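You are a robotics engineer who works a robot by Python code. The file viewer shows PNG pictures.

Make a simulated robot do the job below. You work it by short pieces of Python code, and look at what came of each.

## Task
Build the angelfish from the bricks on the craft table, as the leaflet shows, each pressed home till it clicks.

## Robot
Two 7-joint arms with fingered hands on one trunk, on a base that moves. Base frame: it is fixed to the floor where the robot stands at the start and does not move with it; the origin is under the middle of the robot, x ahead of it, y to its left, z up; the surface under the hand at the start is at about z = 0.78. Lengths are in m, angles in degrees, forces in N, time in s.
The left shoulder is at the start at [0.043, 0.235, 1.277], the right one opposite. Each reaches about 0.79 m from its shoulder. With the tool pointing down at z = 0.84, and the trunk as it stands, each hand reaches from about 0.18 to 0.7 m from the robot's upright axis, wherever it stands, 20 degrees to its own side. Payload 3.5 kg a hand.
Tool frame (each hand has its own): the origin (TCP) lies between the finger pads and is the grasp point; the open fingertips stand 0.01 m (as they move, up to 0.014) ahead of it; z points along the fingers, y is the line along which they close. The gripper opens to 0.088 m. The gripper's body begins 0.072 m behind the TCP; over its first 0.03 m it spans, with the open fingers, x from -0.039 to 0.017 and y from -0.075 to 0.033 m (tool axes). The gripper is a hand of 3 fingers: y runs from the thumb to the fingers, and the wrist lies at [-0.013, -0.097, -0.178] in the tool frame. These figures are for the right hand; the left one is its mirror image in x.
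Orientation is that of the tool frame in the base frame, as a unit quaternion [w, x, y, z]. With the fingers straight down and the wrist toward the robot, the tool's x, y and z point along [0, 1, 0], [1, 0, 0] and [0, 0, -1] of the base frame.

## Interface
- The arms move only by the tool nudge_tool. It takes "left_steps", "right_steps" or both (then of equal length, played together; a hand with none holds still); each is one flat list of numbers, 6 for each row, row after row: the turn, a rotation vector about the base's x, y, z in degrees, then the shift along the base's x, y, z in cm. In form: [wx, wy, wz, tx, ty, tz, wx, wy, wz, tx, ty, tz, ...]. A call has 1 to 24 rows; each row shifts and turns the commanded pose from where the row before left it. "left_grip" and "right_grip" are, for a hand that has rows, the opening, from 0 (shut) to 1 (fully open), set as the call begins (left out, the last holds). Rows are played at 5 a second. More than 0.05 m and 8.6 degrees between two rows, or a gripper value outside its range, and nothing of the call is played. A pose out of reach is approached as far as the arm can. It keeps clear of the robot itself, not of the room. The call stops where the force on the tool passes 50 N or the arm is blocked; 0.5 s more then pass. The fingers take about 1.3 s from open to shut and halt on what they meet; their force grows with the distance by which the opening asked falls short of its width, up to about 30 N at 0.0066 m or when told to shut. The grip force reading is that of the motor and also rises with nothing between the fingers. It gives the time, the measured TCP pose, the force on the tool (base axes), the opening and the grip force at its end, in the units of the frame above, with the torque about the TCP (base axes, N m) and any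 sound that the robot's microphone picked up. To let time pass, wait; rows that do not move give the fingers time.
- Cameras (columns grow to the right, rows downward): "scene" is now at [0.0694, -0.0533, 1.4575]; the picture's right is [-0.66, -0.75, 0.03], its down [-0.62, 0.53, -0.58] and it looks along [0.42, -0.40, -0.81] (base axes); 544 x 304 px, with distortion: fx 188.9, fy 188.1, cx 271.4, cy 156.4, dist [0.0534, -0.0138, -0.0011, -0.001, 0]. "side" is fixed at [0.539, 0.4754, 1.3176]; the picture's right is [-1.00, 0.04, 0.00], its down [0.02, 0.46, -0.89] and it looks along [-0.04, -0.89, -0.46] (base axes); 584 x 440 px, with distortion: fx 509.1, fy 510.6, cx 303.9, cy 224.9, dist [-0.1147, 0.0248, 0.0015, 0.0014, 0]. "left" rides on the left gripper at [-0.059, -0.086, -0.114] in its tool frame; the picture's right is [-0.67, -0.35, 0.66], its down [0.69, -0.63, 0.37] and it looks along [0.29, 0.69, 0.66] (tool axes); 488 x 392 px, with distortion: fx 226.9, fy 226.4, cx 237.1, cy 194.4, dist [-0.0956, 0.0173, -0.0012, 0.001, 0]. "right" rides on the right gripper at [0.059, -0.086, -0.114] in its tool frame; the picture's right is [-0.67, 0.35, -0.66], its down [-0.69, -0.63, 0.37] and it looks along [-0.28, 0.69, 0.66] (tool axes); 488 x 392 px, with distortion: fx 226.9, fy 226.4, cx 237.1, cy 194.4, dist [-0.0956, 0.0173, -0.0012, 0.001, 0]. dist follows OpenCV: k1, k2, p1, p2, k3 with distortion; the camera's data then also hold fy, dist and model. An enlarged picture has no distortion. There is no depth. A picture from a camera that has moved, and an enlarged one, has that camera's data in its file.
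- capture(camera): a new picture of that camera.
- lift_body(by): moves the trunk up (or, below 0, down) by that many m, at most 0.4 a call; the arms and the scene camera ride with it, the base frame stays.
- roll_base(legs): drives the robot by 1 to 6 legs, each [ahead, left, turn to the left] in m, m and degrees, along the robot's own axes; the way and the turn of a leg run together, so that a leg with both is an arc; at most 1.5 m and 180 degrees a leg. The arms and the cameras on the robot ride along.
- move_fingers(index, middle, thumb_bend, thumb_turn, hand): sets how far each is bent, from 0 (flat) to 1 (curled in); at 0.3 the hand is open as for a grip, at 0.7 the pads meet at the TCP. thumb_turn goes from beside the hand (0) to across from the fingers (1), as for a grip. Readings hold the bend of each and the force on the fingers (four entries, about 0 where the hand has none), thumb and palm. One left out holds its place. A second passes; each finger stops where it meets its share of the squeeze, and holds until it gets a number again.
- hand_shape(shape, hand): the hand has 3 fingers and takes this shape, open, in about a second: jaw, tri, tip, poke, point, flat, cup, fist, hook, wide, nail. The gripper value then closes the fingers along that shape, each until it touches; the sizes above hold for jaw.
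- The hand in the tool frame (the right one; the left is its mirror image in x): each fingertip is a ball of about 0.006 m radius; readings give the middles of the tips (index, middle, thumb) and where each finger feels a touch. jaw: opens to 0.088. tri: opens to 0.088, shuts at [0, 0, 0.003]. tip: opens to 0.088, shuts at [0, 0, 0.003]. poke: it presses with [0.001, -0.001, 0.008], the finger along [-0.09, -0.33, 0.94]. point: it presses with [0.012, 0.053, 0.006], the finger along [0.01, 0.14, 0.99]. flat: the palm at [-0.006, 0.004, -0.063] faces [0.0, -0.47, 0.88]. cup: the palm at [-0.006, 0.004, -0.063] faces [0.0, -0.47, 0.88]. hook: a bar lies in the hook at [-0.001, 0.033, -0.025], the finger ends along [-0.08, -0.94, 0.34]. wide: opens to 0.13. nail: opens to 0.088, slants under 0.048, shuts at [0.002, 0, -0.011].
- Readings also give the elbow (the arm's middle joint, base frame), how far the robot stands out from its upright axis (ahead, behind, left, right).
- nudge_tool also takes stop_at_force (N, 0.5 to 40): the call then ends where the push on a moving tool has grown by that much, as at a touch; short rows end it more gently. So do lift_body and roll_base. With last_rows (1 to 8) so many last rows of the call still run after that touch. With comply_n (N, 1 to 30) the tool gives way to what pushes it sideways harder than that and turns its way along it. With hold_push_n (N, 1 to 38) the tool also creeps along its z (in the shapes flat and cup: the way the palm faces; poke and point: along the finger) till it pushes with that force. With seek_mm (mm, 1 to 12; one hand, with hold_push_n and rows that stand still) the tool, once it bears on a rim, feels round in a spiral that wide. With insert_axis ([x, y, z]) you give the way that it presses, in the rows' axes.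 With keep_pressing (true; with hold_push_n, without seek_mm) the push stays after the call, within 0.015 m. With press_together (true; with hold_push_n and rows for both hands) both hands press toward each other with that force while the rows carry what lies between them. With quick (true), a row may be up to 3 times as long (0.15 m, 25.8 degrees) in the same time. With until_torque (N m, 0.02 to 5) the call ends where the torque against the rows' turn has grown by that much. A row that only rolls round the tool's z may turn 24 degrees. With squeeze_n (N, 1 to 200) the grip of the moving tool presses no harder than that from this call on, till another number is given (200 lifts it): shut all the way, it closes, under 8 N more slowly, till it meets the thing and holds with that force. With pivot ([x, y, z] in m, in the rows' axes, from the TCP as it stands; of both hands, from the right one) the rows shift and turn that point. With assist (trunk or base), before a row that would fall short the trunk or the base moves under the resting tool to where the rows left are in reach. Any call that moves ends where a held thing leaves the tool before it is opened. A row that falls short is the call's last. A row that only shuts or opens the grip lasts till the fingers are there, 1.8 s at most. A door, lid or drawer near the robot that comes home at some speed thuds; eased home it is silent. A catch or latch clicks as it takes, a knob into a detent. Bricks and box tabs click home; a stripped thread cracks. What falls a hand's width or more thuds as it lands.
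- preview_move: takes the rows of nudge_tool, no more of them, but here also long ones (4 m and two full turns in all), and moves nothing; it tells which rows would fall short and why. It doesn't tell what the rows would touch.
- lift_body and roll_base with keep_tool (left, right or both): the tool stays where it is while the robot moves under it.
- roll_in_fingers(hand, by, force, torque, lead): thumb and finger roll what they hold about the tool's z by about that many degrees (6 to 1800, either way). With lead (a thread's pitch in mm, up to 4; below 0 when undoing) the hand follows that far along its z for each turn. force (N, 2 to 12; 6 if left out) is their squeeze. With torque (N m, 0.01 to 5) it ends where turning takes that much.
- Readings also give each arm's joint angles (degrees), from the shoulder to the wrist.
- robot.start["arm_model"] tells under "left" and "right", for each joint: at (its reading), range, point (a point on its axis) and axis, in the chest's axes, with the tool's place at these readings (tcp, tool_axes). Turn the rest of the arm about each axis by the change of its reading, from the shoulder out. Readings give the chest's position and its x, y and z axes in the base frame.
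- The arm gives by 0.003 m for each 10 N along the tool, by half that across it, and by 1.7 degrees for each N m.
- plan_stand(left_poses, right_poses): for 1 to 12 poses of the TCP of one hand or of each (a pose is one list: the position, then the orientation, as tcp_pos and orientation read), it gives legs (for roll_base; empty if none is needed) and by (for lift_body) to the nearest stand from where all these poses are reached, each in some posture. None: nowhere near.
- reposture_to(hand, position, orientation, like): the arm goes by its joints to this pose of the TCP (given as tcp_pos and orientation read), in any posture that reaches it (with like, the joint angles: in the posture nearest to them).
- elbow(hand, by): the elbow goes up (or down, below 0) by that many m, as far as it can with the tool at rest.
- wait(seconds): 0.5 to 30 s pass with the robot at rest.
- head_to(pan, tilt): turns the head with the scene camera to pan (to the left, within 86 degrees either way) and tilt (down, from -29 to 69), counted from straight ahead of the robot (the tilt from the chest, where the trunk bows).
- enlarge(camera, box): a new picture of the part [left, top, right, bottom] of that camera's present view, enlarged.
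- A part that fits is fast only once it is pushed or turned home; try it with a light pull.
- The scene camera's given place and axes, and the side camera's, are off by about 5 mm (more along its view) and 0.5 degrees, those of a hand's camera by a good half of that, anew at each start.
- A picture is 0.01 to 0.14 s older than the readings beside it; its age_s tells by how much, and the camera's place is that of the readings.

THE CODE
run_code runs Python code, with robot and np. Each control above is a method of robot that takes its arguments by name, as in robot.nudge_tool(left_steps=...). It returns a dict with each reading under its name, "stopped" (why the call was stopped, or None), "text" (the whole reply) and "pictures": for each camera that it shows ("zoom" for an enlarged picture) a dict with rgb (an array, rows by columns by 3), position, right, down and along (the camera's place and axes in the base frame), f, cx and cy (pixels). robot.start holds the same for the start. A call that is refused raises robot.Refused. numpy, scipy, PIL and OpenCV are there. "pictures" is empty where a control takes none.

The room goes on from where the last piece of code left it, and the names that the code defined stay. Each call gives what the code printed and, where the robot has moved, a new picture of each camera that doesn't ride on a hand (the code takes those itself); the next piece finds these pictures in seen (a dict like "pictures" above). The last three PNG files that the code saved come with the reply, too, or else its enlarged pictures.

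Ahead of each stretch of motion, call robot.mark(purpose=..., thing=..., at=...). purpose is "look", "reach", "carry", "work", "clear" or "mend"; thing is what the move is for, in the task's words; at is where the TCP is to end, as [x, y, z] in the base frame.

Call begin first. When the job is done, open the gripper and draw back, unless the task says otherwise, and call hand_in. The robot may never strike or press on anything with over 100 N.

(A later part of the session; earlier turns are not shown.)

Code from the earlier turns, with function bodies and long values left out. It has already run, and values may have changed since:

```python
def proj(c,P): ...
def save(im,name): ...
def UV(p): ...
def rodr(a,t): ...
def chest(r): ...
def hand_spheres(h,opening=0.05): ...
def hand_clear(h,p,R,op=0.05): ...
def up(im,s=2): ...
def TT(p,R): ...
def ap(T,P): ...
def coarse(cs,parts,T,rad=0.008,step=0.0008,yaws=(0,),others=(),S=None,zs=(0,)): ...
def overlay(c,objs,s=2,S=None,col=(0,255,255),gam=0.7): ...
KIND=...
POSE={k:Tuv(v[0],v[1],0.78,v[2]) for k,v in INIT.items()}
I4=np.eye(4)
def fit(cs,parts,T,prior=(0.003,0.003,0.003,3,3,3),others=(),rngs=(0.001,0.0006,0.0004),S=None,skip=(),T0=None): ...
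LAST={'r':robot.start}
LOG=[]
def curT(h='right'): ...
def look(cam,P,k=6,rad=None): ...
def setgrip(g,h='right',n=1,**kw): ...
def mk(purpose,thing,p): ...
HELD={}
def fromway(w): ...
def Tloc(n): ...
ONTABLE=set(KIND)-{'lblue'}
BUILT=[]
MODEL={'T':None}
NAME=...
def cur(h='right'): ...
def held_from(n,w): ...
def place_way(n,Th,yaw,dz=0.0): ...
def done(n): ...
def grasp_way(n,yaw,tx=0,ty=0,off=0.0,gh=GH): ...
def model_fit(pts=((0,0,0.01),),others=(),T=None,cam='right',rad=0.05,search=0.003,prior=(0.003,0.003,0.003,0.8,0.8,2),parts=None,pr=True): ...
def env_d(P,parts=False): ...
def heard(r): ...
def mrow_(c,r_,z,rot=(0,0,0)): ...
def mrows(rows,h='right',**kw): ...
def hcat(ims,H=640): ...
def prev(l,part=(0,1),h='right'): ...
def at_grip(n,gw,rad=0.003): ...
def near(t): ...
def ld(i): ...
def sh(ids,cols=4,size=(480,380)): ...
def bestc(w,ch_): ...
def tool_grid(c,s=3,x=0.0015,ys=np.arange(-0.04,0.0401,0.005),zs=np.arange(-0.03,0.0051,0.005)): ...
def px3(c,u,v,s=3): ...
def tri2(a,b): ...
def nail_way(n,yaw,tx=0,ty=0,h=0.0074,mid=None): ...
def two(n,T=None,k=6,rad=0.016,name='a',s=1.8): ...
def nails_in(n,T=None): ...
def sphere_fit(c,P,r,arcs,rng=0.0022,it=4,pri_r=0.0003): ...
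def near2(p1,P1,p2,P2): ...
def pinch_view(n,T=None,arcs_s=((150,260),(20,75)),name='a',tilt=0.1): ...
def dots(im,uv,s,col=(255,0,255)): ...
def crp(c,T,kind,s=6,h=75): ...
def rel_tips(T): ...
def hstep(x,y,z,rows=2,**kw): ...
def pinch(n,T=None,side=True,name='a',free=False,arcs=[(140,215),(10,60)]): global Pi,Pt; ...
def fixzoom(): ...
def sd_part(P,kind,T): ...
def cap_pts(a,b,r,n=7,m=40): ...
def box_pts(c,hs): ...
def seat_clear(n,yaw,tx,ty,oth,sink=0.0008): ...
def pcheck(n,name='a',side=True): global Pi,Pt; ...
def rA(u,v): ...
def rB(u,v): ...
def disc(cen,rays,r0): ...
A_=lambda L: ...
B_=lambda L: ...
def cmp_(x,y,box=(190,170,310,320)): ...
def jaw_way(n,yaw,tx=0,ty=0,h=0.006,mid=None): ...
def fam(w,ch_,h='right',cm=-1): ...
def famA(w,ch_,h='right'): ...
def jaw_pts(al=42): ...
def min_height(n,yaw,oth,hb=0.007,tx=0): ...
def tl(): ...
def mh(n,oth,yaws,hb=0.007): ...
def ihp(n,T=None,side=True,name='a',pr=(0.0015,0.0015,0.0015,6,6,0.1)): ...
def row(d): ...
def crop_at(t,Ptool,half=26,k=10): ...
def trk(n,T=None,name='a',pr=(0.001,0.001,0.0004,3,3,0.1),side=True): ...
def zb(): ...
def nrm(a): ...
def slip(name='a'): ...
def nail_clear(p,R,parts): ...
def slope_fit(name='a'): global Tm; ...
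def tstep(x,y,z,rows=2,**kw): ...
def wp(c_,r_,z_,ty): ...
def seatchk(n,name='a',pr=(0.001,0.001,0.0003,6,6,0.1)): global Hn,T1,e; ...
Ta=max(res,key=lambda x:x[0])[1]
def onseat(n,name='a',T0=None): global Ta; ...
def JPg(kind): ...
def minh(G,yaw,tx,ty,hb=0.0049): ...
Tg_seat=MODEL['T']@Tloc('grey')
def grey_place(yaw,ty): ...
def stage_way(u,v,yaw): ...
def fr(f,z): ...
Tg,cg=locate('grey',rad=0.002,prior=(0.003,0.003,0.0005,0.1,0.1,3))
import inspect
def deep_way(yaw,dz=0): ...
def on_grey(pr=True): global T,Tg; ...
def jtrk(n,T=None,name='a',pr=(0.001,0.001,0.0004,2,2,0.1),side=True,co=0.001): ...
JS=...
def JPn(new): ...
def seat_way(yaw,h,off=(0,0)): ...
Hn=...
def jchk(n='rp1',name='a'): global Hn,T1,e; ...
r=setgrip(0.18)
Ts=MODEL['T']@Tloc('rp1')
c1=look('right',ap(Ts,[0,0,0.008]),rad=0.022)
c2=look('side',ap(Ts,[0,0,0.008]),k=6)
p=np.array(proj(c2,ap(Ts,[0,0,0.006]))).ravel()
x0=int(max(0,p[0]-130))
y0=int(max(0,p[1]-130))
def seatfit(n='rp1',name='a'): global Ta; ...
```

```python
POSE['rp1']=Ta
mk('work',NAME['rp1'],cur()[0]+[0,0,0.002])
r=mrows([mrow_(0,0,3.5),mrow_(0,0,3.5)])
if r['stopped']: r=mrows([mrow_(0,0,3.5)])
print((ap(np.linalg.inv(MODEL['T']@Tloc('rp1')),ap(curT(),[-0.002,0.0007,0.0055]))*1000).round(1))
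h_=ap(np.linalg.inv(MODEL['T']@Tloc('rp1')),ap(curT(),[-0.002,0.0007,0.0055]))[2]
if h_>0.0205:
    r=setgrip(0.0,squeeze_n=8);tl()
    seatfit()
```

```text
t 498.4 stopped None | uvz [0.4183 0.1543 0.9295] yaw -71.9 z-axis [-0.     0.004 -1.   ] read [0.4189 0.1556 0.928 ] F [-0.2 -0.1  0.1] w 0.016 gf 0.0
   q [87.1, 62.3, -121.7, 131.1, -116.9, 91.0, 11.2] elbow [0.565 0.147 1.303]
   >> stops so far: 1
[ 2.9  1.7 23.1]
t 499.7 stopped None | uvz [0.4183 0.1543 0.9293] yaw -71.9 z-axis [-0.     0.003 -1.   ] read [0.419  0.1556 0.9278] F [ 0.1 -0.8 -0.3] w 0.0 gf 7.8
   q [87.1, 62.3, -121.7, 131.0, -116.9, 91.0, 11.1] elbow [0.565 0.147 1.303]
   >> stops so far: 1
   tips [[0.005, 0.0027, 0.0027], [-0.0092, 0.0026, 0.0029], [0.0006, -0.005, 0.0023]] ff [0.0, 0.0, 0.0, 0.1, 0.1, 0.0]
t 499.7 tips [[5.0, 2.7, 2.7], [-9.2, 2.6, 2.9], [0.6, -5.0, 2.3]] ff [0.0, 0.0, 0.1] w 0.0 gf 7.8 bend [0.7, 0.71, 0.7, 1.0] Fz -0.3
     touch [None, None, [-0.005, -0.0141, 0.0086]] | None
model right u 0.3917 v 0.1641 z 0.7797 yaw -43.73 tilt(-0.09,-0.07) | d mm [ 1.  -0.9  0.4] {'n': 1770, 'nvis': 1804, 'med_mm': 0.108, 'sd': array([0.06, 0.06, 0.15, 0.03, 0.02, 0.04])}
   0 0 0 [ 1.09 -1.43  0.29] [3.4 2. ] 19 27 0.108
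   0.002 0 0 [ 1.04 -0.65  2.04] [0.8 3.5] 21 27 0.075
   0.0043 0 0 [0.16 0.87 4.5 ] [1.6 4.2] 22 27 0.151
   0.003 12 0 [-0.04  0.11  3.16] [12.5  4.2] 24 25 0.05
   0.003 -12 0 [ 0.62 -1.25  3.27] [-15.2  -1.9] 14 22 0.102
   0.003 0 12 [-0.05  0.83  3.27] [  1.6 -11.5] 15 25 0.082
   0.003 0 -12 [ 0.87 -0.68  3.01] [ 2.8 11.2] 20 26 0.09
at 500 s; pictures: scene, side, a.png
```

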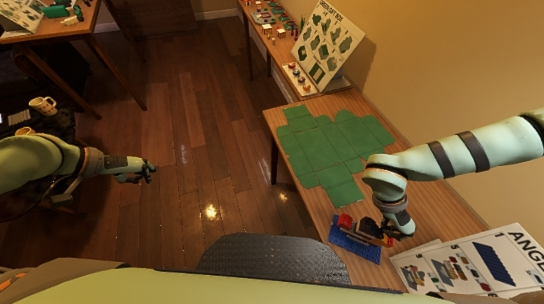

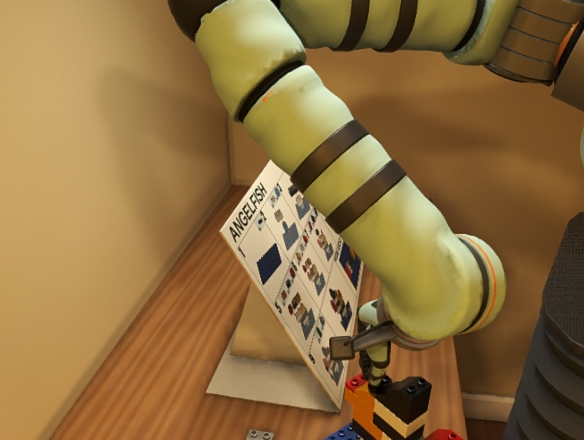

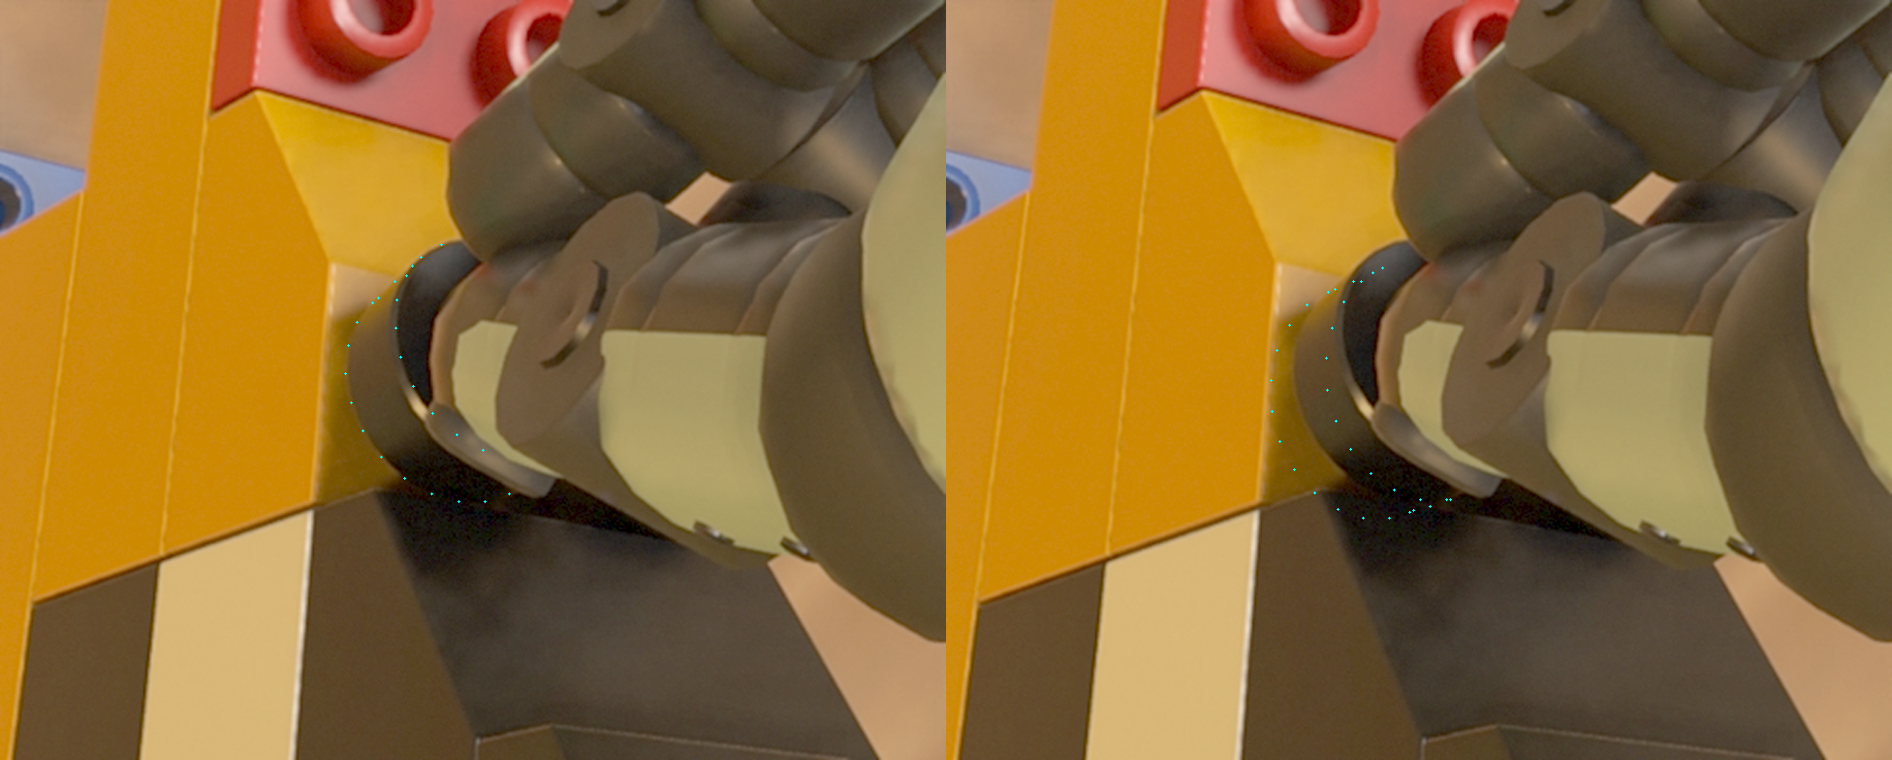

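```python
def nest():
    return ap(np.linalg.inv(MODEL['T']@Tloc('rp1')),ap(curT(),[-0.0021,0.0011,0.0052]))*1000
n0=nest();print(n0.round(1))
mk('work',NAME['rp1'],cur()[0]-[0,0,0.007])
d=np.array([1.0,0.4])-n0[:2]
r=mrows([mrow_(d[0],d[1],-1.5)]);print(nest().round(1))
r=mrows([mrow_(0,0,0)]*4+[mrow_(-0.4,-0.15,0)]*3+[mrow_(0,0,0)]*2,hold_push_n=3.5);tl();print(heard(r),nest().round(1),LAST['r'].get('right_mean force'))
seatfit()
```

```text
[ 2.   1.2 22.8]
t 500.4 stopped None | uvz [0.4169 0.1555 0.9279] yaw -72.0 z-axis [-0.     0.003 -1.   ] read [0.4165 0.1554 0.9279] F [ 0.3 -0.  -0.4] w 0.0 gf 7.5
   q [87.0, 62.1, -121.6, 131.0, -116.9, 91.0, 11.4] elbow [0.565 0.148 1.301]
   >> stops so far: 1
[ 0.2  1.2 21.4]
t 502.7 stopped None | uvz [0.4161 0.1555 0.9225] yaw -71.9 z-axis [-0.     0.004 -1.   ] read [0.4152 0.1549 0.9207] F [0.9 0.4 3.4] w 0.0 gf 8.3
   q [86.0, 61.3, -121.6, 130.4, -117.3, 90.5, 12.0] elbow [0.565 0.147 1.3  ]
   >> stops so far: 1
t 502.7 tips [[5.8, 2.9, 4.3], [-9.3, 1.3, 1.7], [-0.1, -3.5, 2.0]] ff [0.1, 0.0, 0.0] w 0.0 gf 8.3 bend [0.7, 0.72, 0.7, 1.0] Fz 3.4
     touch [None, None, [-0.005, -0.0141, 0.0086]] | None
[] [-0.4  0.5 16. ] [0.6, 0.25, 2.69]
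model right u 0.3919 v 0.1658 z 0.7791 yaw -43.69 tilt(-0.07,-0.15) | d mm [ 0.2  1.6 -0.6] {'n': 1686, 'nvis': 1719, 'med_mm': 0.11, 'sd': array([0.06, 0.06, 0.15, 0.03, 0.02, 0.04])}
   0 0 0 [ 0.78 -1.24  0.09] [-1.6  2.3] 16 22 0.095
   0.002 0 0 [0.69 0.38 2.14] [1.5 3. ] 16 20 0.07
   0.0043 0 0 [ 1.25 -1.28  4.57] [ 1.1 -2.3] 8 8 0.103
   0.003 12 0 [-0.72  0.78  3.19] [12.2  2.8] 14 18 0.073
   0.003 -12 0 [1.11 0.81 3.11] [-10.5  -0.4] 15 20 0.107
   0.003 0 12 [ 1.5  -1.21  3.11] [  2.9 -13.5] 9 9 0.074
   0.003 0 -12 [ 0.11 -0.12  2.98] [-2.1  8.7] 17 19 0.101
at 503 s; pictures: scene, side, a.png
```

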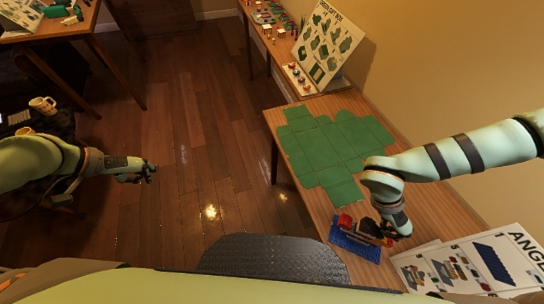

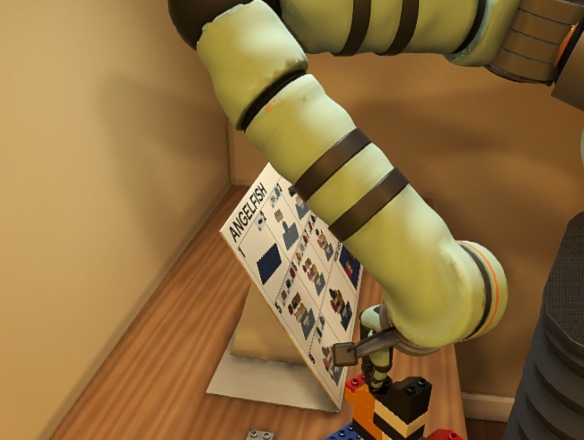

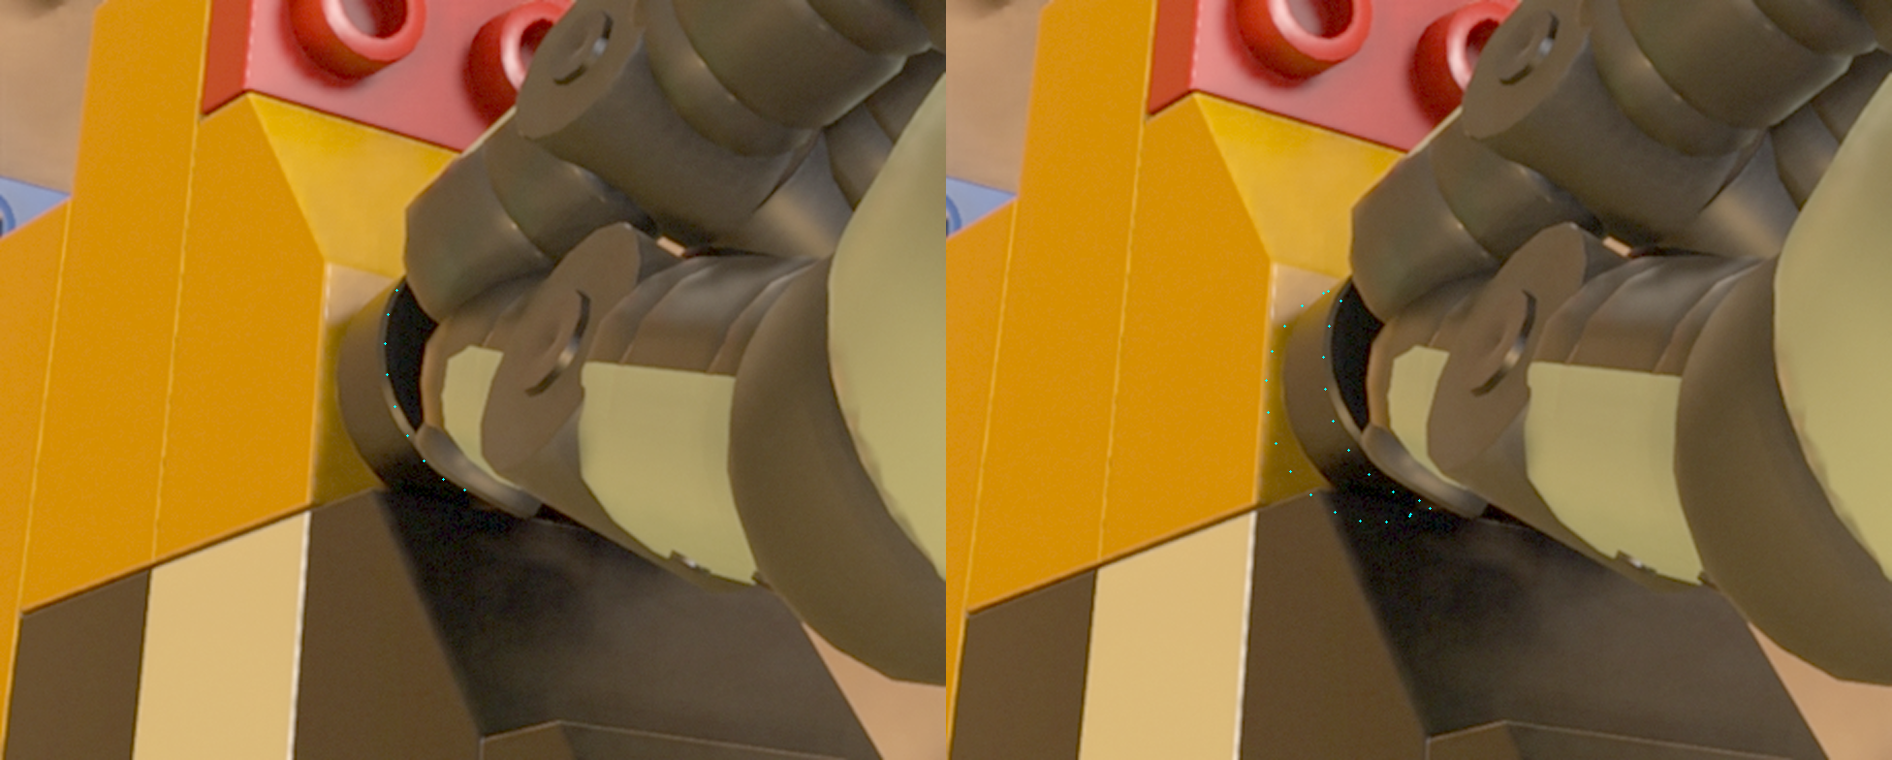

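```python
mk('work',NAME['rp1'],cur()[0]-[0,0,0.002])
r=mrows([mrow_(0,0,0)]*6,hold_push_n=6.5);tl();print(heard(r),nest().round(1),LAST['r'].get('right_mean force'))
seatfit()
```

```text
t 504.4 stopped None | uvz [0.4151 0.1551 0.9217] yaw -72.0 z-axis [ 0.001  0.005 -1.   ] read [0.4166 0.1549 0.92  ] F [-0.5  0.1  5.2] w 0.0 gf 8.2
   q [85.8, 61.1, -121.5, 130.1, -117.4, 90.4, 12.1] elbow [0.562 0.153 1.293]
   >> stops so far: 1
t 504.4 tips [[5.4, 2.0, 3.3], [-8.6, 0.6, 2.2], [-1.2, -2.6, 1.7]] ff [0.0, 0.0, 0.0] w 0.0 gf 8.2 bend [0.7, 0.71, 0.7, 1.0] Fz 5.2
     touch [None, None, [-0.005, -0.0141, 0.0086]] | None
[] [-0.1 -1.7 15.7] [0.17, 0.05, 4.18]
model right u 0.3916 v 0.1655 z 0.7800 yaw -43.78 tilt(-0.11,-0.17) | d mm [-0.3 -0.3  0.9] {'n': 1711, 'nvis': 1746, 'med_mm': 0.109, 'sd': array([0.06, 0.06, 0.14, 0.03, 0.02, 0.04])}
   0 0 0 [0.15 0.12 0.33] [-1.7  1.9] 19 24 0.076
   0.002 0 0 [-0.51  1.09  2.07] [-1.8  2.6] 20 24 0.087
   0.0043 0 0 [ 0.54 -0.78  4.4 ] [-0.4 -1.4] 7 9 0.075
   0.003 12 0 [-0.24 -1.41  3.09] [ 9.4 -3.3] 9 9 0.131
   0.003 -12 0 [ 1.25 -1.33  3.49] [-14.5  -0.7] 13 15 0.071
   0.003 0 12 [ 0.46 -0.94  2.74] [  1.3 -11.8] 10 10 0.063
   0.003 0 -12 [-0.56  0.98  2.84] [-0.7  6.8] 17 23 0.111
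at 504 s; pictures: scene, side, a.png
```

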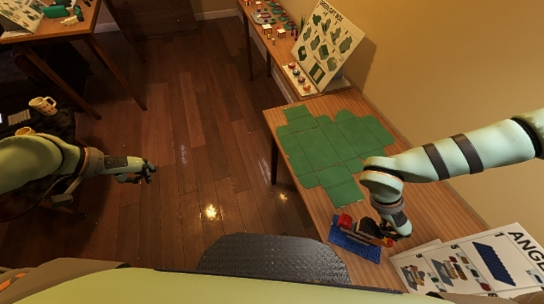

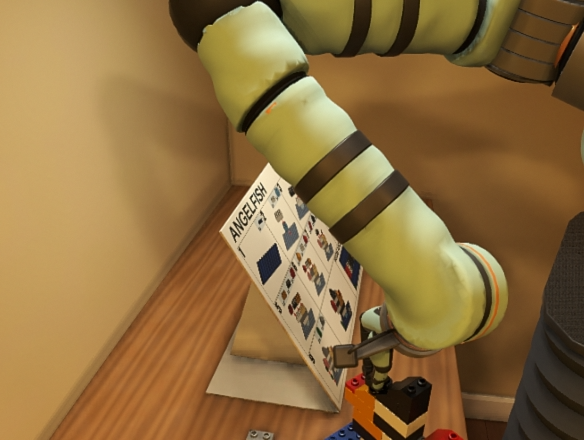

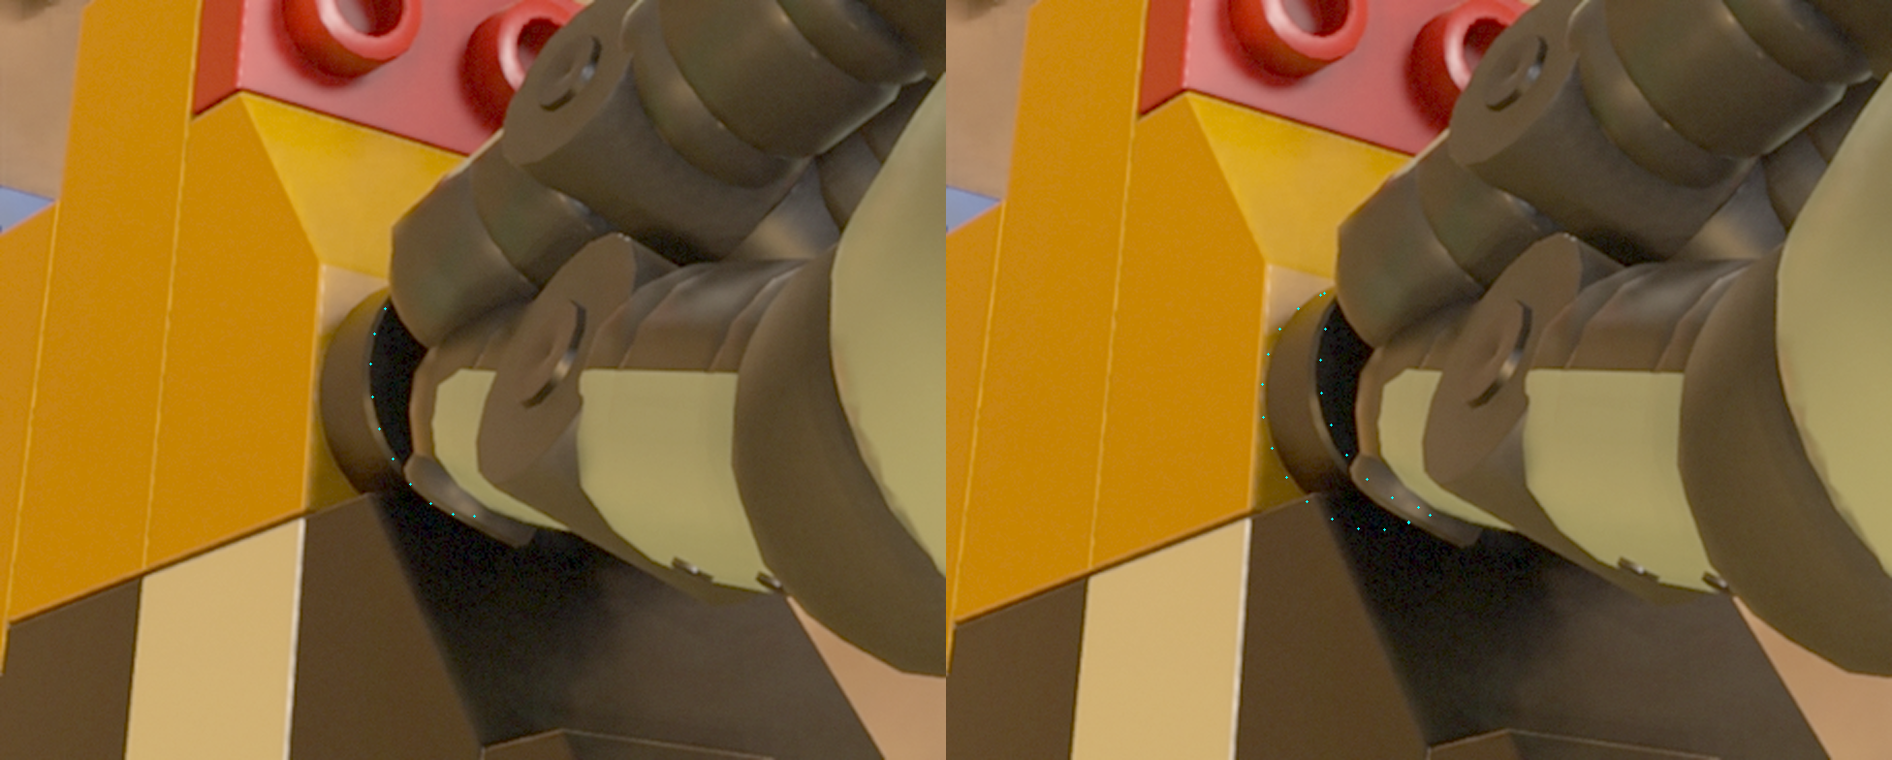

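```python
mk('work',NAME['rp1'],cur()[0]-[0,0,0.001])
r=mrows([mrow_(0,0.3,0)]*2+[mrow_(0,0,0)]*4,hold_push_n=8);tl();print(heard(r),nest().round(1),LAST['r'].get('right_mean force'))
seatfit()
```

```text
t 506.1 stopped None | uvz [0.4148 0.1549 0.9212] yaw -72.1 z-axis [ 0.     0.002 -1.   ] read [0.4157 0.1565 0.9189] F [1.4 0.1 7.9] w 0.0 gf 8.5
   q [85.7, 61.0, -121.6, 129.9, -117.4, 90.4, 12.0] elbow [0.564 0.152 1.296]
   >> heard: click | stops so far: 1
t 506.1 tips [[5.4, 2.0, 3.3], [-9.8, 1.0, 3.5], [-1.1, -1.4, 1.8]] ff [0.1, 0.0, 0.0] w 0.0 gf 8.5 bend [0.69, 0.71, 0.7, 1.0] Fz 7.9
     touch [None, None, [-0.005, -0.0141, 0.0086]] | None
['heard: click'] [-0.1 -1.5 14.5] [-0.19, 0.2, 6.94]
model right u 0.3906 v 0.1647 z 0.7806 yaw -43.86 tilt(0.14,-0.10) | d mm [-1.  -0.8  0.6] {'n': 1697, 'nvis': 1732, 'med_mm': 0.107, 'sd': array([0.06, 0.06, 0.14, 0.03, 0.02, 0.04])}
   0 0 0 [ 0.24  0.07 -0.04] [ 0.5 -0.8] 18 20 0.055
   0.002 0 0 [-0.5   1.17  1.93] [0.8 0.2] 16 20 0.036
   0.0043 0 0 [ 0.75 -1.22  4.5 ] [ 1.3 -1.2] 8 8 0.039
   0.003 12 0 [ 1.   -1.14  2.89] [12.1 -1.1] 5 8 0.139
   0.003 -12 0 [1.08 1.39 2.99] [-10.1   1.4] 14 19 0.097
   0.003 0 12 [ 1.36 -0.8   3.14] [  2.  -12.9] 7 7 0.06
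   0.003 0 -12 [-0.08  0.82  2.78] [0.5 9.5] 13 19 0.166
at 506 s; pictures: scene, side, a.png
```

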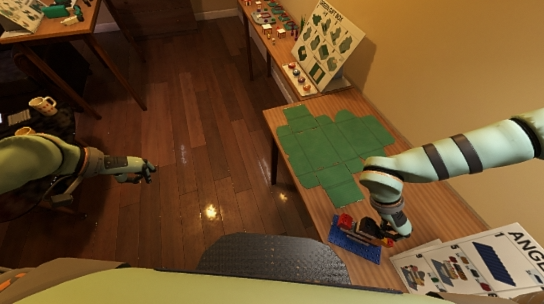

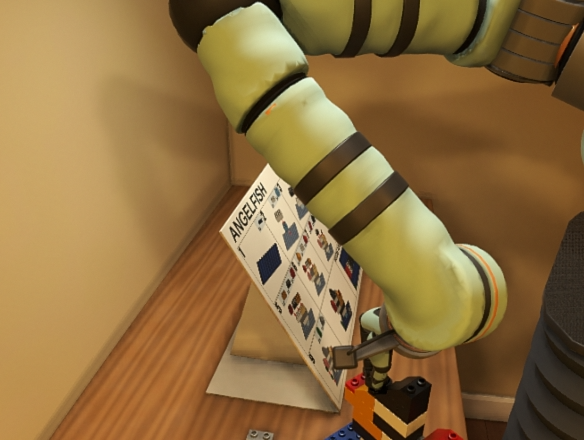

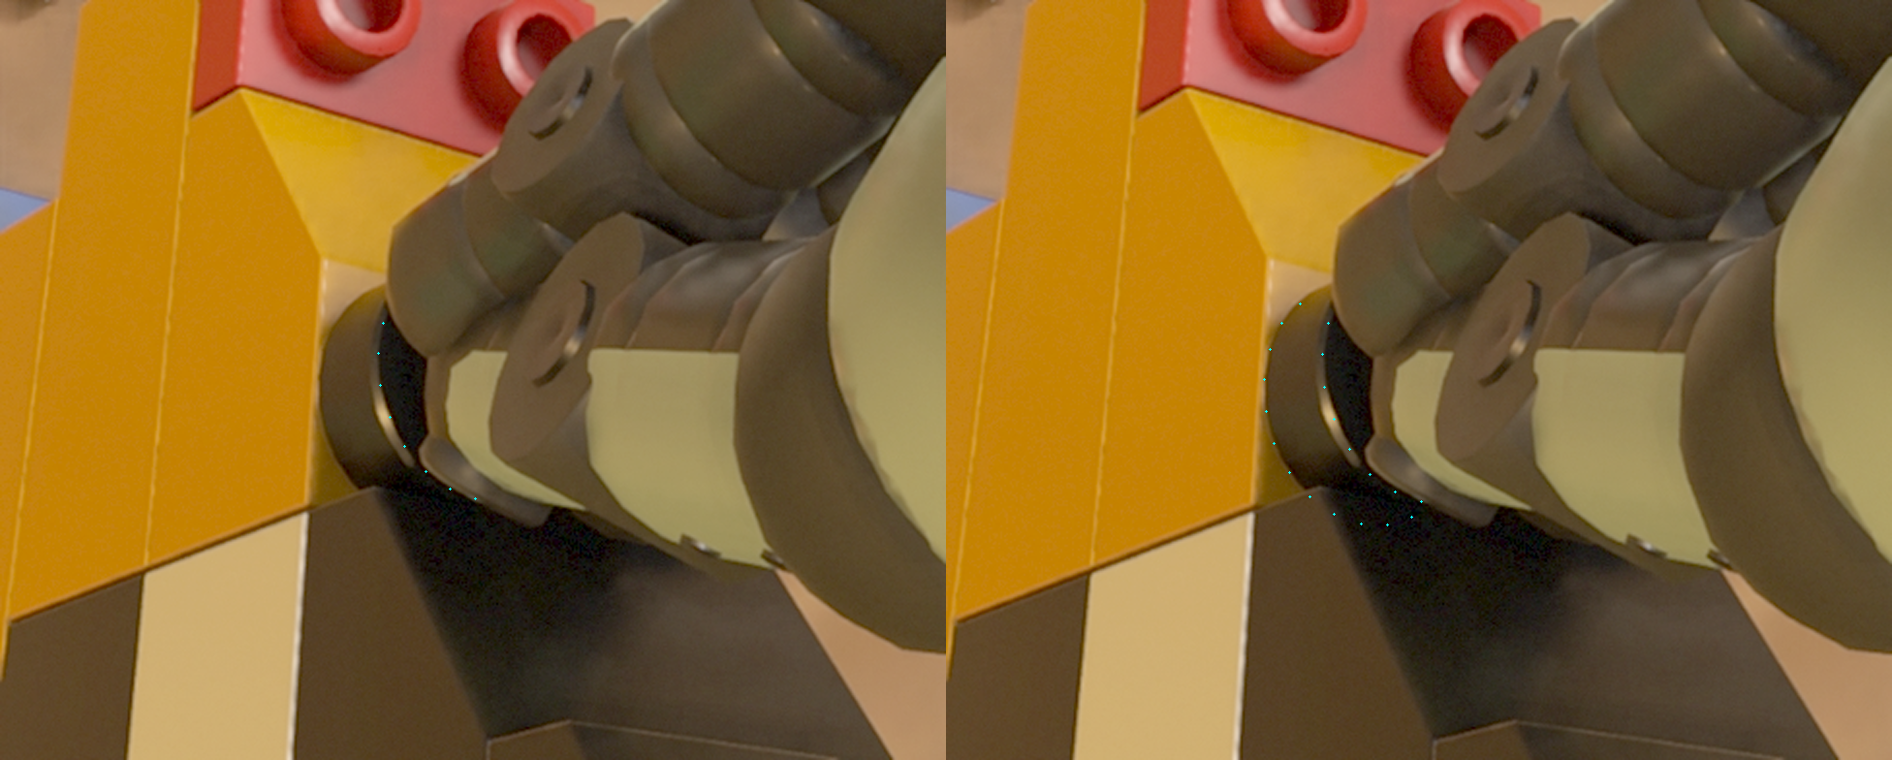

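```python
done('rp1');HELD.pop('rp1',None);ONTABLE.discard('rp1');POSE['grey']=Tg.copy();POSE['grey'][2,3]=0.7794;ONTABLE.add('grey')
print(BUILT,ONTABLE)
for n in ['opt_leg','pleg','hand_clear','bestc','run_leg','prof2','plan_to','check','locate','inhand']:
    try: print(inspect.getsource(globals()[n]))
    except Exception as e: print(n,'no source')
print(UV(Tg_seat[:3,3]),UV((MODEL['T']@Tloc('grey'))[:3,3]))
```

```text
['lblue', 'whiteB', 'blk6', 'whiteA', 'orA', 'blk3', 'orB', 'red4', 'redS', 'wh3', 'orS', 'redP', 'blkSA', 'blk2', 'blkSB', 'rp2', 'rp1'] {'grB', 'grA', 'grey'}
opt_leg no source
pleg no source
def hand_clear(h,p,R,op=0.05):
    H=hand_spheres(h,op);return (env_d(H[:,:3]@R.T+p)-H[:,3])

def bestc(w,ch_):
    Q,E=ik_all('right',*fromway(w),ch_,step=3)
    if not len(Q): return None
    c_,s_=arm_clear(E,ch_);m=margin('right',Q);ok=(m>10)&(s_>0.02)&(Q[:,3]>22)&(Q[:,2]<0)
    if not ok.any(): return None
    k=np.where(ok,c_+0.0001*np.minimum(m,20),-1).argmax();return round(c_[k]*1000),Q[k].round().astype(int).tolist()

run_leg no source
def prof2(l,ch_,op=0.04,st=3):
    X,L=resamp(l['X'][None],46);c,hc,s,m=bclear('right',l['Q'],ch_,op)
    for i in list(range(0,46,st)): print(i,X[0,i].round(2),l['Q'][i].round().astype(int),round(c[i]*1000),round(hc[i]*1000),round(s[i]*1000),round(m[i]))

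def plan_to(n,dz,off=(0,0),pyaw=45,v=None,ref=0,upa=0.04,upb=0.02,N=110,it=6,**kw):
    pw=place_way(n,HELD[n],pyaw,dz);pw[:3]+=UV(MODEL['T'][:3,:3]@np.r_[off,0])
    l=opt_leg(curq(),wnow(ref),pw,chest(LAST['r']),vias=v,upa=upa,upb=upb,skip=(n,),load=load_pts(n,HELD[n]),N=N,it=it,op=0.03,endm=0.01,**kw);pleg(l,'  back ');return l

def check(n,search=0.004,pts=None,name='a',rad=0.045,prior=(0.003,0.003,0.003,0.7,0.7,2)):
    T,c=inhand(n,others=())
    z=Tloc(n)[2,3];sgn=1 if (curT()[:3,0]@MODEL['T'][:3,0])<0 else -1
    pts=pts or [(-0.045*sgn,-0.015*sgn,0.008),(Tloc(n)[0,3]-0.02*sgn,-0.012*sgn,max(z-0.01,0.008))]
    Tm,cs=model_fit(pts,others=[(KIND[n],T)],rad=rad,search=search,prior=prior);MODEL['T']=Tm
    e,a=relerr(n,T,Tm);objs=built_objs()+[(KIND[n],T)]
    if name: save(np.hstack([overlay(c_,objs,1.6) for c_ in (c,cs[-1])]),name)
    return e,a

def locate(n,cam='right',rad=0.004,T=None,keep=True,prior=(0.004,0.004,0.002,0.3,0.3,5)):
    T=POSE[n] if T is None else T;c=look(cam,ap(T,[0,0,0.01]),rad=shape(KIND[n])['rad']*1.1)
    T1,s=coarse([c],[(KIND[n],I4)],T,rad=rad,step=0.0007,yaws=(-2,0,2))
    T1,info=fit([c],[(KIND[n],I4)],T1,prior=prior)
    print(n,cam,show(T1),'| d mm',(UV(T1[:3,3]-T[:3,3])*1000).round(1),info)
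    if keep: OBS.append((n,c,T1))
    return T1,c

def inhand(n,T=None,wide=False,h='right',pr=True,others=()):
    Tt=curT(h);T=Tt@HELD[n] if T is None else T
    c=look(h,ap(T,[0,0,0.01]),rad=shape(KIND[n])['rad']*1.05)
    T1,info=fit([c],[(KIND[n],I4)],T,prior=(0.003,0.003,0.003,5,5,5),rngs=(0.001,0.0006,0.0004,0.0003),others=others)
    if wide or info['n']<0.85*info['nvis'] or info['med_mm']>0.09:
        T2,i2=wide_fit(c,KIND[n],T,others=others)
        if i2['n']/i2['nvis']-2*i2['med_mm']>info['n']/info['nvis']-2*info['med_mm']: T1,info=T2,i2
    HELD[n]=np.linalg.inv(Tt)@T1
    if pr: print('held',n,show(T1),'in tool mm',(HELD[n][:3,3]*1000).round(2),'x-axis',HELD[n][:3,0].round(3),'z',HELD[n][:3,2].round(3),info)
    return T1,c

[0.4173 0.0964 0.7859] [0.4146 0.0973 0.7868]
at 506 s; pictures: none, as the robot has not moved
```

```python
Tg_seat=MODEL['T']@Tloc('grey');ch=chest(LAST['r'])
for ty in (14,18,22,26):
    gw=grasp_way('grey',177,0,ty,0.003,0.0165);Th=held_from('grey',gw);pw=place_way('grey',Th,46)
    ONTABLE.discard('grey')
    print(ty,gw.round(3),bestc(gw,ch),'hand',(hand_clear('right',*fromway(gw),0.045).min()*1000).round(1),'| place',pw.round(3),bestc(pw,ch),'hand',(hand_clear('right',*fromway(pw),0.031).min()*1000).round(1),(hand_clear('right',*fromway(pw),0.045).min()*1000).round(1))
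    ONTABLE.add('grey')
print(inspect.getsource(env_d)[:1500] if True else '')
```

```text
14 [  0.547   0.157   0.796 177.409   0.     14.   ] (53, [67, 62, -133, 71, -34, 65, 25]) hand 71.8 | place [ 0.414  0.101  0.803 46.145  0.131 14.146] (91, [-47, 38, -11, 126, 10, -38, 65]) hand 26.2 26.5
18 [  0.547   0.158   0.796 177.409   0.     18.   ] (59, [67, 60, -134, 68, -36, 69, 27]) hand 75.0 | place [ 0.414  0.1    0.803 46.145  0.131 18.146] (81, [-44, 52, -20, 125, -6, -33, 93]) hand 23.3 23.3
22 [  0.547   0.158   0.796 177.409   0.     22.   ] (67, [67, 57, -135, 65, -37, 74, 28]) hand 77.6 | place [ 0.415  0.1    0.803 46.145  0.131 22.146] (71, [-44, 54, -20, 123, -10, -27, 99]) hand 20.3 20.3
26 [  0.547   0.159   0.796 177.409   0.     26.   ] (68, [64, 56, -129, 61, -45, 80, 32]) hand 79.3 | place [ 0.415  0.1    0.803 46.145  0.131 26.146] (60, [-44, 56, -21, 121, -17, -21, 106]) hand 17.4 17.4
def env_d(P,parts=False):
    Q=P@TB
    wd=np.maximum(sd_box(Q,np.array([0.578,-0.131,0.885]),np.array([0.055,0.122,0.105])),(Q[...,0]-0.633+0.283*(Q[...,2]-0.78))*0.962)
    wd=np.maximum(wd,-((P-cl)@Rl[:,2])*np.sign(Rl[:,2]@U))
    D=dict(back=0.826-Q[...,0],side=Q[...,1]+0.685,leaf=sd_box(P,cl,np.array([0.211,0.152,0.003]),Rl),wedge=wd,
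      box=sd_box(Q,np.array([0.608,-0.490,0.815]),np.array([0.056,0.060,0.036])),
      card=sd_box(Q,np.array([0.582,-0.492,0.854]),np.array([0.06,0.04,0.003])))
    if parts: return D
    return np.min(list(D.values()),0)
at 506 s; pictures: none, as the robot has not moved
```

```python
def fish_clear(p,R,op,skip=('plate',)):
    H=hand_spheres('right',op);Y=H[:,:3]@R.T+p;best=(1,None,None)
    for n in BUILT:
        if n in skip: continue
        d=sd_part(Y,KIND[n],MODEL['T']@Tloc(n))-H[:,3]
        if d.min()<best[0]: best=(d.min(),n,(H[d.argmin()]*1000).round(0).tolist())
    return round(best[0]*1000,1),best[1],best[2]
for ty in (0,8,14,18,22,26):
    gw=grasp_way('grey',177,0,ty,0.003,0.0165);Th=held_from('grey',gw)
    for dz in (0,0.015):
        pw=place_way('grey',Th,46,dz)
        print(ty,dz,fish_clear(*fromway(pw),0.031),fish_clear(*fromway(pw),0.042),(hand_clear('right',*fromway(pw),0.04).min()*1000).round(1))
```

```text
0 0 (np.float64(-20.8), 'orB', [-3.0, 20.0, -68.0, 20.0]) (np.float64(-20.8), 'orB', [-3.0, 20.0, -68.0, 20.0]) 30.2
0 0.015 (np.float64(-20.8), 'redP', [-3.0, 20.0, -68.0, 20.0]) (np.float64(-20.8), 'redP', [-3.0, 20.0, -68.0, 20.0]) 34.6
8 0 (np.float64(-10.6), 'orB', [-3.0, 20.0, -68.0, 20.0]) (np.float64(-10.6), 'orB', [-3.0, 20.0, -68.0, 20.0]) 29.7
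8 0.015 (np.float64(-10.6), 'orB', [-3.0, 20.0, -68.0, 20.0]) (np.float64(-10.6), 'orB', [-3.0, 20.0, -68.0, 20.0]) 33.9
14 0 (np.float64(-3.0), 'orB', [-3.0, 20.0, -68.0, 20.0]) (np.float64(-3.0), 'orB', [-3.0, 20.0, -68.0, 20.0]) 26.5
14 0.015 (np.float64(-5.9), 'orB', [10.0, 35.0, -40.0, 10.0]) (np.float64(-5.9), 'orB', [10.0, 35.0, -40.0, 10.0]) 31.6
18 0 (np.float64(1.9), 'orB', [-3.0, 20.0, -68.0, 20.0]) (np.float64(1.9), 'orB', [-3.0, 20.0, -68.0, 20.0]) 23.3
18 0.015 (np.float64(-5.8), 'orB', [10.0, 35.0, -40.0, 10.0]) (np.float64(-5.8), 'orB', [10.0, 35.0, -40.0, 10.0]) 28.4
22 0 (np.float64(6.4), 'blk6', [7.0, 27.0, -20.0, 9.0]) (np.float64(6.4), 'blk6', [7.0, 33.0, -20.0, 9.0]) 20.3
22 0.015 (np.float64(-5.4), 'orB', [10.0, 35.0, -40.0, 10.0]) (np.float64(-5.4), 'orB', [10.0, 35.0, -40.0, 10.0]) 25.2
26 0 (np.float64(8.2), 'blk6', [7.0, 27.0, -20.0, 9.0]) (np.float64(8.2), 'blk6', [7.0, 33.0, -20.0, 9.0]) 17.4
26 0.015 (np.float64(-2.7), 'orB', [10.0, 35.0, -40.0, 10.0]) (np.float64(-2.7), 'orB', [10.0, 35.0, -40.0, 10.0]) 22.1
at 506 s; pictures: none, as the robot has not moved
```

```python
for ty in (16,20,24):
  for tx in (0,-6,-10):
    gw=grasp_way('grey',177,tx,ty,0.006,0.0198+0.0215*np.sin(np.radians(tx)));Th=held_from('grey',gw);o=[]
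    for dz in (0,0.007,0.012):
        pw=place_way('grey',Th,46,dz);o.append(float(min(fish_clear(*fromway(pw),0.031)[0],fish_clear(*fromway(pw),0.042)[0])))
    pw=place_way('grey',Th,46,0)
    tips=[(ap(np.linalg.inv(Th),p_)*1000).round(1).tolist() for p_ in ([0.005,0.0195,0.0055],[-0.009,0.0195,0.0055],[0,-0.0235,0.0045])]
    print(ty,tx,o,'leaf',(hand_clear('right',*fromway(pw),0.04).min()*1000).round(1),'pick',bestc(gw,ch),'place',bestc(pw,ch),tips)
```

```text
16 0 [-3.6, -3.6, -6.2] leaf 28.7 pick (54, [67, 62, -132, 71, -36, 67, 27]) place (89, [-47, 40, -12, 126, 10, -36, 68]) [[-11.8, 21.5, 15.9], [1.7, 21.5, 12.1], [-6.7, -21.5, 15.6]]
16 -6 [-3.6, -3.6, -7.6] leaf 28.6 pick (49, [64, 59, -132, 63, -34, 78, 17]) place (93, [-44, 52, -24, 125, -25, -35, 107]) [[-11.8, 21.2, 15.9], [1.7, 21.6, 12.1], [-6.7, -21.5, 11.1]]
16 -10 [-3.6, -3.6, -8.2] leaf 28.8 pick (45, [61, 57, -131, 57, -34, 86, 11]) place (95, [-44, 51, -26, 123, -38, -36, 118]) [[-11.8, 20.9, 15.9], [1.7, 21.6, 12.1], [-6.7, -21.4, 8.1]]
20 0 [1.3, -0.9, -5.9] leaf 25.6 pick (61, [67, 60, -133, 68, -38, 71, 29]) place (79, [-44, 53, -20, 125, -7, -31, 96]) [[-11.6, 21.5, 16.3], [1.5, 21.5, 11.5], [-6.6, -21.5, 15.6]]
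20 -6 [1.3, -2.3, -7.3] leaf 25.4 pick (57, [64, 56, -134, 60, -35, 82, 18]) place (83, [-44, 54, -24, 123, -31, -30, 115]) [[-11.6, 21.2, 16.3], [1.5, 21.7, 11.5], [-6.6, -21.5, 11.1]]
20 -10 [1.3, -2.9, -7.9] leaf 25.5 pick (52, [61, 54, -132, 53, -36, 91, 12]) place (84, [-44, 53, -26, 121, -45, -31, 126]) [[-11.6, 20.8, 16.3], [1.5, 21.7, 11.6], [-6.6, -21.4, 8.1]]
24 0 [4.3, -0.5, -5.5] leaf 22.5 pick (69, [67, 57, -135, 64, -39, 76, 30]) place (69, [-44, 55, -21, 123, -13, -25, 102]) [[-11.5, 21.5, 16.7], [1.3, 21.5, 11.0], [-6.5, -21.5, 15.7]]
24 -6 [4.3, -1.8, -6.8] leaf 22.3 pick (66, [64, 53, -136, 56, -36, 87, 19]) place (72, [-44, 55, -24, 121, -40, -25, 125]) [[-11.5, 21.2, 16.7], [1.3, 21.7, 11.0], [-6.5, -21.5, 11.2]]
24 -10 [4.3, -2.5, -7.3] leaf 22.4 pick (59, [61, 51, -135, 49, -37, 95, 12]) place (73, [-44, 54, -26, 119, -55, -27, 137]) [[-11.5, 20.8, 16.7], [1.3, 21.8, 11.1], [-6.5, -21.4, 8.2]]
at 506 s; pictures: none, as the robot has not moved
```

```python
print(type(LOG),len(LOG));x=LOG[0];print(type(x), list(x.keys())[:40] if isinstance(x,dict) else x)
last=None
for x in LOG:
    d=x if isinstance(x,dict) else x[-1]
    if 'right_fingertips' not in d: continue
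    t=np.array(d['right_fingertips'])*1000;key=(d.get('right_hand shape',d.get('right_shape')),round(d['right_gripper_width']*200),round(t[1,2]/8))
    if abs(t[1,2]-t[0,2])>8 and key!=last and d['right_gripper_width']>0.011: print(d['time_s'],key,d['right_gripper_width'],t.round(0).tolist(),d['right_grip_force'])
    last=key
print((hand_spheres('right',0.031)*1000).round(0))
```

```text
<class 'list'> 271
<class 'dict'> ['stopped', 'text', 'time_s', 'left_tcp_pos', 'left_orientation', 'left_force', 'left_ft_torque', 'left_gripper_width', 'left_grip_force', 'left_shape', 'left_bend', 'left_finger forces', 'left_fingertips', 'left_joint angles', 'left_elbow', 'right_tcp_pos', 'right_orientation', 'right_force', 'right_ft_torque', 'right_gripper_width', 'right_grip_force', 'right_shape', 'right_bend', 'right_finger forces', 'right_fingertips', 'right_joint angles', 'right_elbow', 'trunk travel left (down, up)', 'robot x, y, heading', 'stands out', 'chest position', 'chest axes', 'head pan, tilt', 'pictures', 'arm_model', "left joints allow a turn about the tool's z of", "right joints allow a turn about the tool's z of"]
256.6 ('nail', 16, -5) 0.08 [[1.0, 46.0, 3.0], [-7.0, -4.0, -38.0], [-0.0, -46.0, 3.0]] 0.0
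258.2 ('nail', 8, -5) 0.039 [[0.0, 24.0, -11.0], [-7.0, -3.0, -40.0], [2.0, -24.0, -12.0]] 0.0
262.8 ('nail', 5, -6) 0.0272 [[2.0, 19.0, -11.0], [-7.0, -4.0, -46.0], [1.0, -21.0, -12.0]] 4.5
302.1 ('tip', 15, -5) 0.075 [[1.0, 50.0, 3.0], [-8.0, -3.0, -37.0], [-1.0, -49.0, 1.0]] 0.0
306.0 ('tip', 16, -5) 0.082 [[1.0, 50.0, 3.0], [-7.0, -3.0, -39.0], [0.0, -50.0, 1.0]] 0.0
313.5 ('tip', 9, -5) 0.0454 [[-0.0, 29.0, 3.0], [-7.0, -3.0, -40.0], [1.0, -29.0, 3.0]] 0.1
317.0 ('tip', 6, -5) 0.0287 [[-1.0, 18.0, 3.0], [-7.0, -3.0, -42.0], [-0.0, -22.0, 2.0]] 15.9
319.5 ('tip', 5, -6) 0.0264 [[-0.0, 17.0, 3.0], [-6.0, -2.0, -49.0], [-0.0, -20.0, 2.0]] 15.9
333.2 ('tip', 10, -5) 0.0489 [[-1.0, 32.0, 3.0], [-7.0, -3.0, -40.0], [1.0, -32.0, 2.0]] 0.1
361.7 ('nail', 16, -4) 0.0823 [[-1.0, 49.0, 2.0], [-8.0, -3.0, -34.0], [0.0, -50.0, 1.0]] 0.1
363.6 ('nail', 3, -5) 0.0138 [[3.0, 10.0, -11.0], [-7.0, -3.0, -40.0], [2.0, -13.0, -12.0]] 0.0
399.1 ('nail', 15, -4) 0.0758 [[-0.0, 49.0, 2.0], [-7.0, -4.0, -34.0], [-0.0, -49.0, 2.0]] 0.0
400.9 ('nail', 3, -5) 0.0156 [[3.0, 10.0, -10.0], [-7.0, -2.0, -40.0], [0.0, -16.0, -12.0]] 0.0
444.3 ('nail', 5, -5) 0.0267 [[1.0, 20.0, -11.0], [-7.0, -3.0, -40.0], [1.0, -20.0, -12.0]] 0.1
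468.8 ('nail', 15, -4) 0.0769 [[-0.0, 49.0, 2.0], [-8.0, -3.0, -36.0], [1.0, -50.0, 2.0]] 0.0
482.9 ('nail', 2, -5) 0.0124 [[3.0, 11.0, -11.0], [-7.0, -4.0, -40.0], [2.0, -13.0, -11.0]] 0.2
[[   5.   22.    3.    7.]
 [  -9.   22.    3.    7.]
 [   0.  -22.    3.    7.]
 [   7.   27.  -20.    9.]
 [ -12.   27.  -20.    9.]
 [   0.  -26.  -20.    9.]
 [  10.   35.  -40.   10.]
 [ -14.   35.  -40.   10.]
 [   0.  -37.  -45.   12.]
 [  -3.   20.  -68.   20.]
 [   0.  -35.  -70.   17.]
 [  -8.  -10.  -85.   24.]
 [ -11.  -40. -105.   28.]
 [ -13.  -55. -123.   42.]
 [ -13.  -75. -150.   42.]
 [  63.  -94. -122.   21.]
 [  30.  -75. -122.   15.]
 [  45.  -90. -140.   18.]]
at 506 s; pictures: none, as the robot has not moved
```

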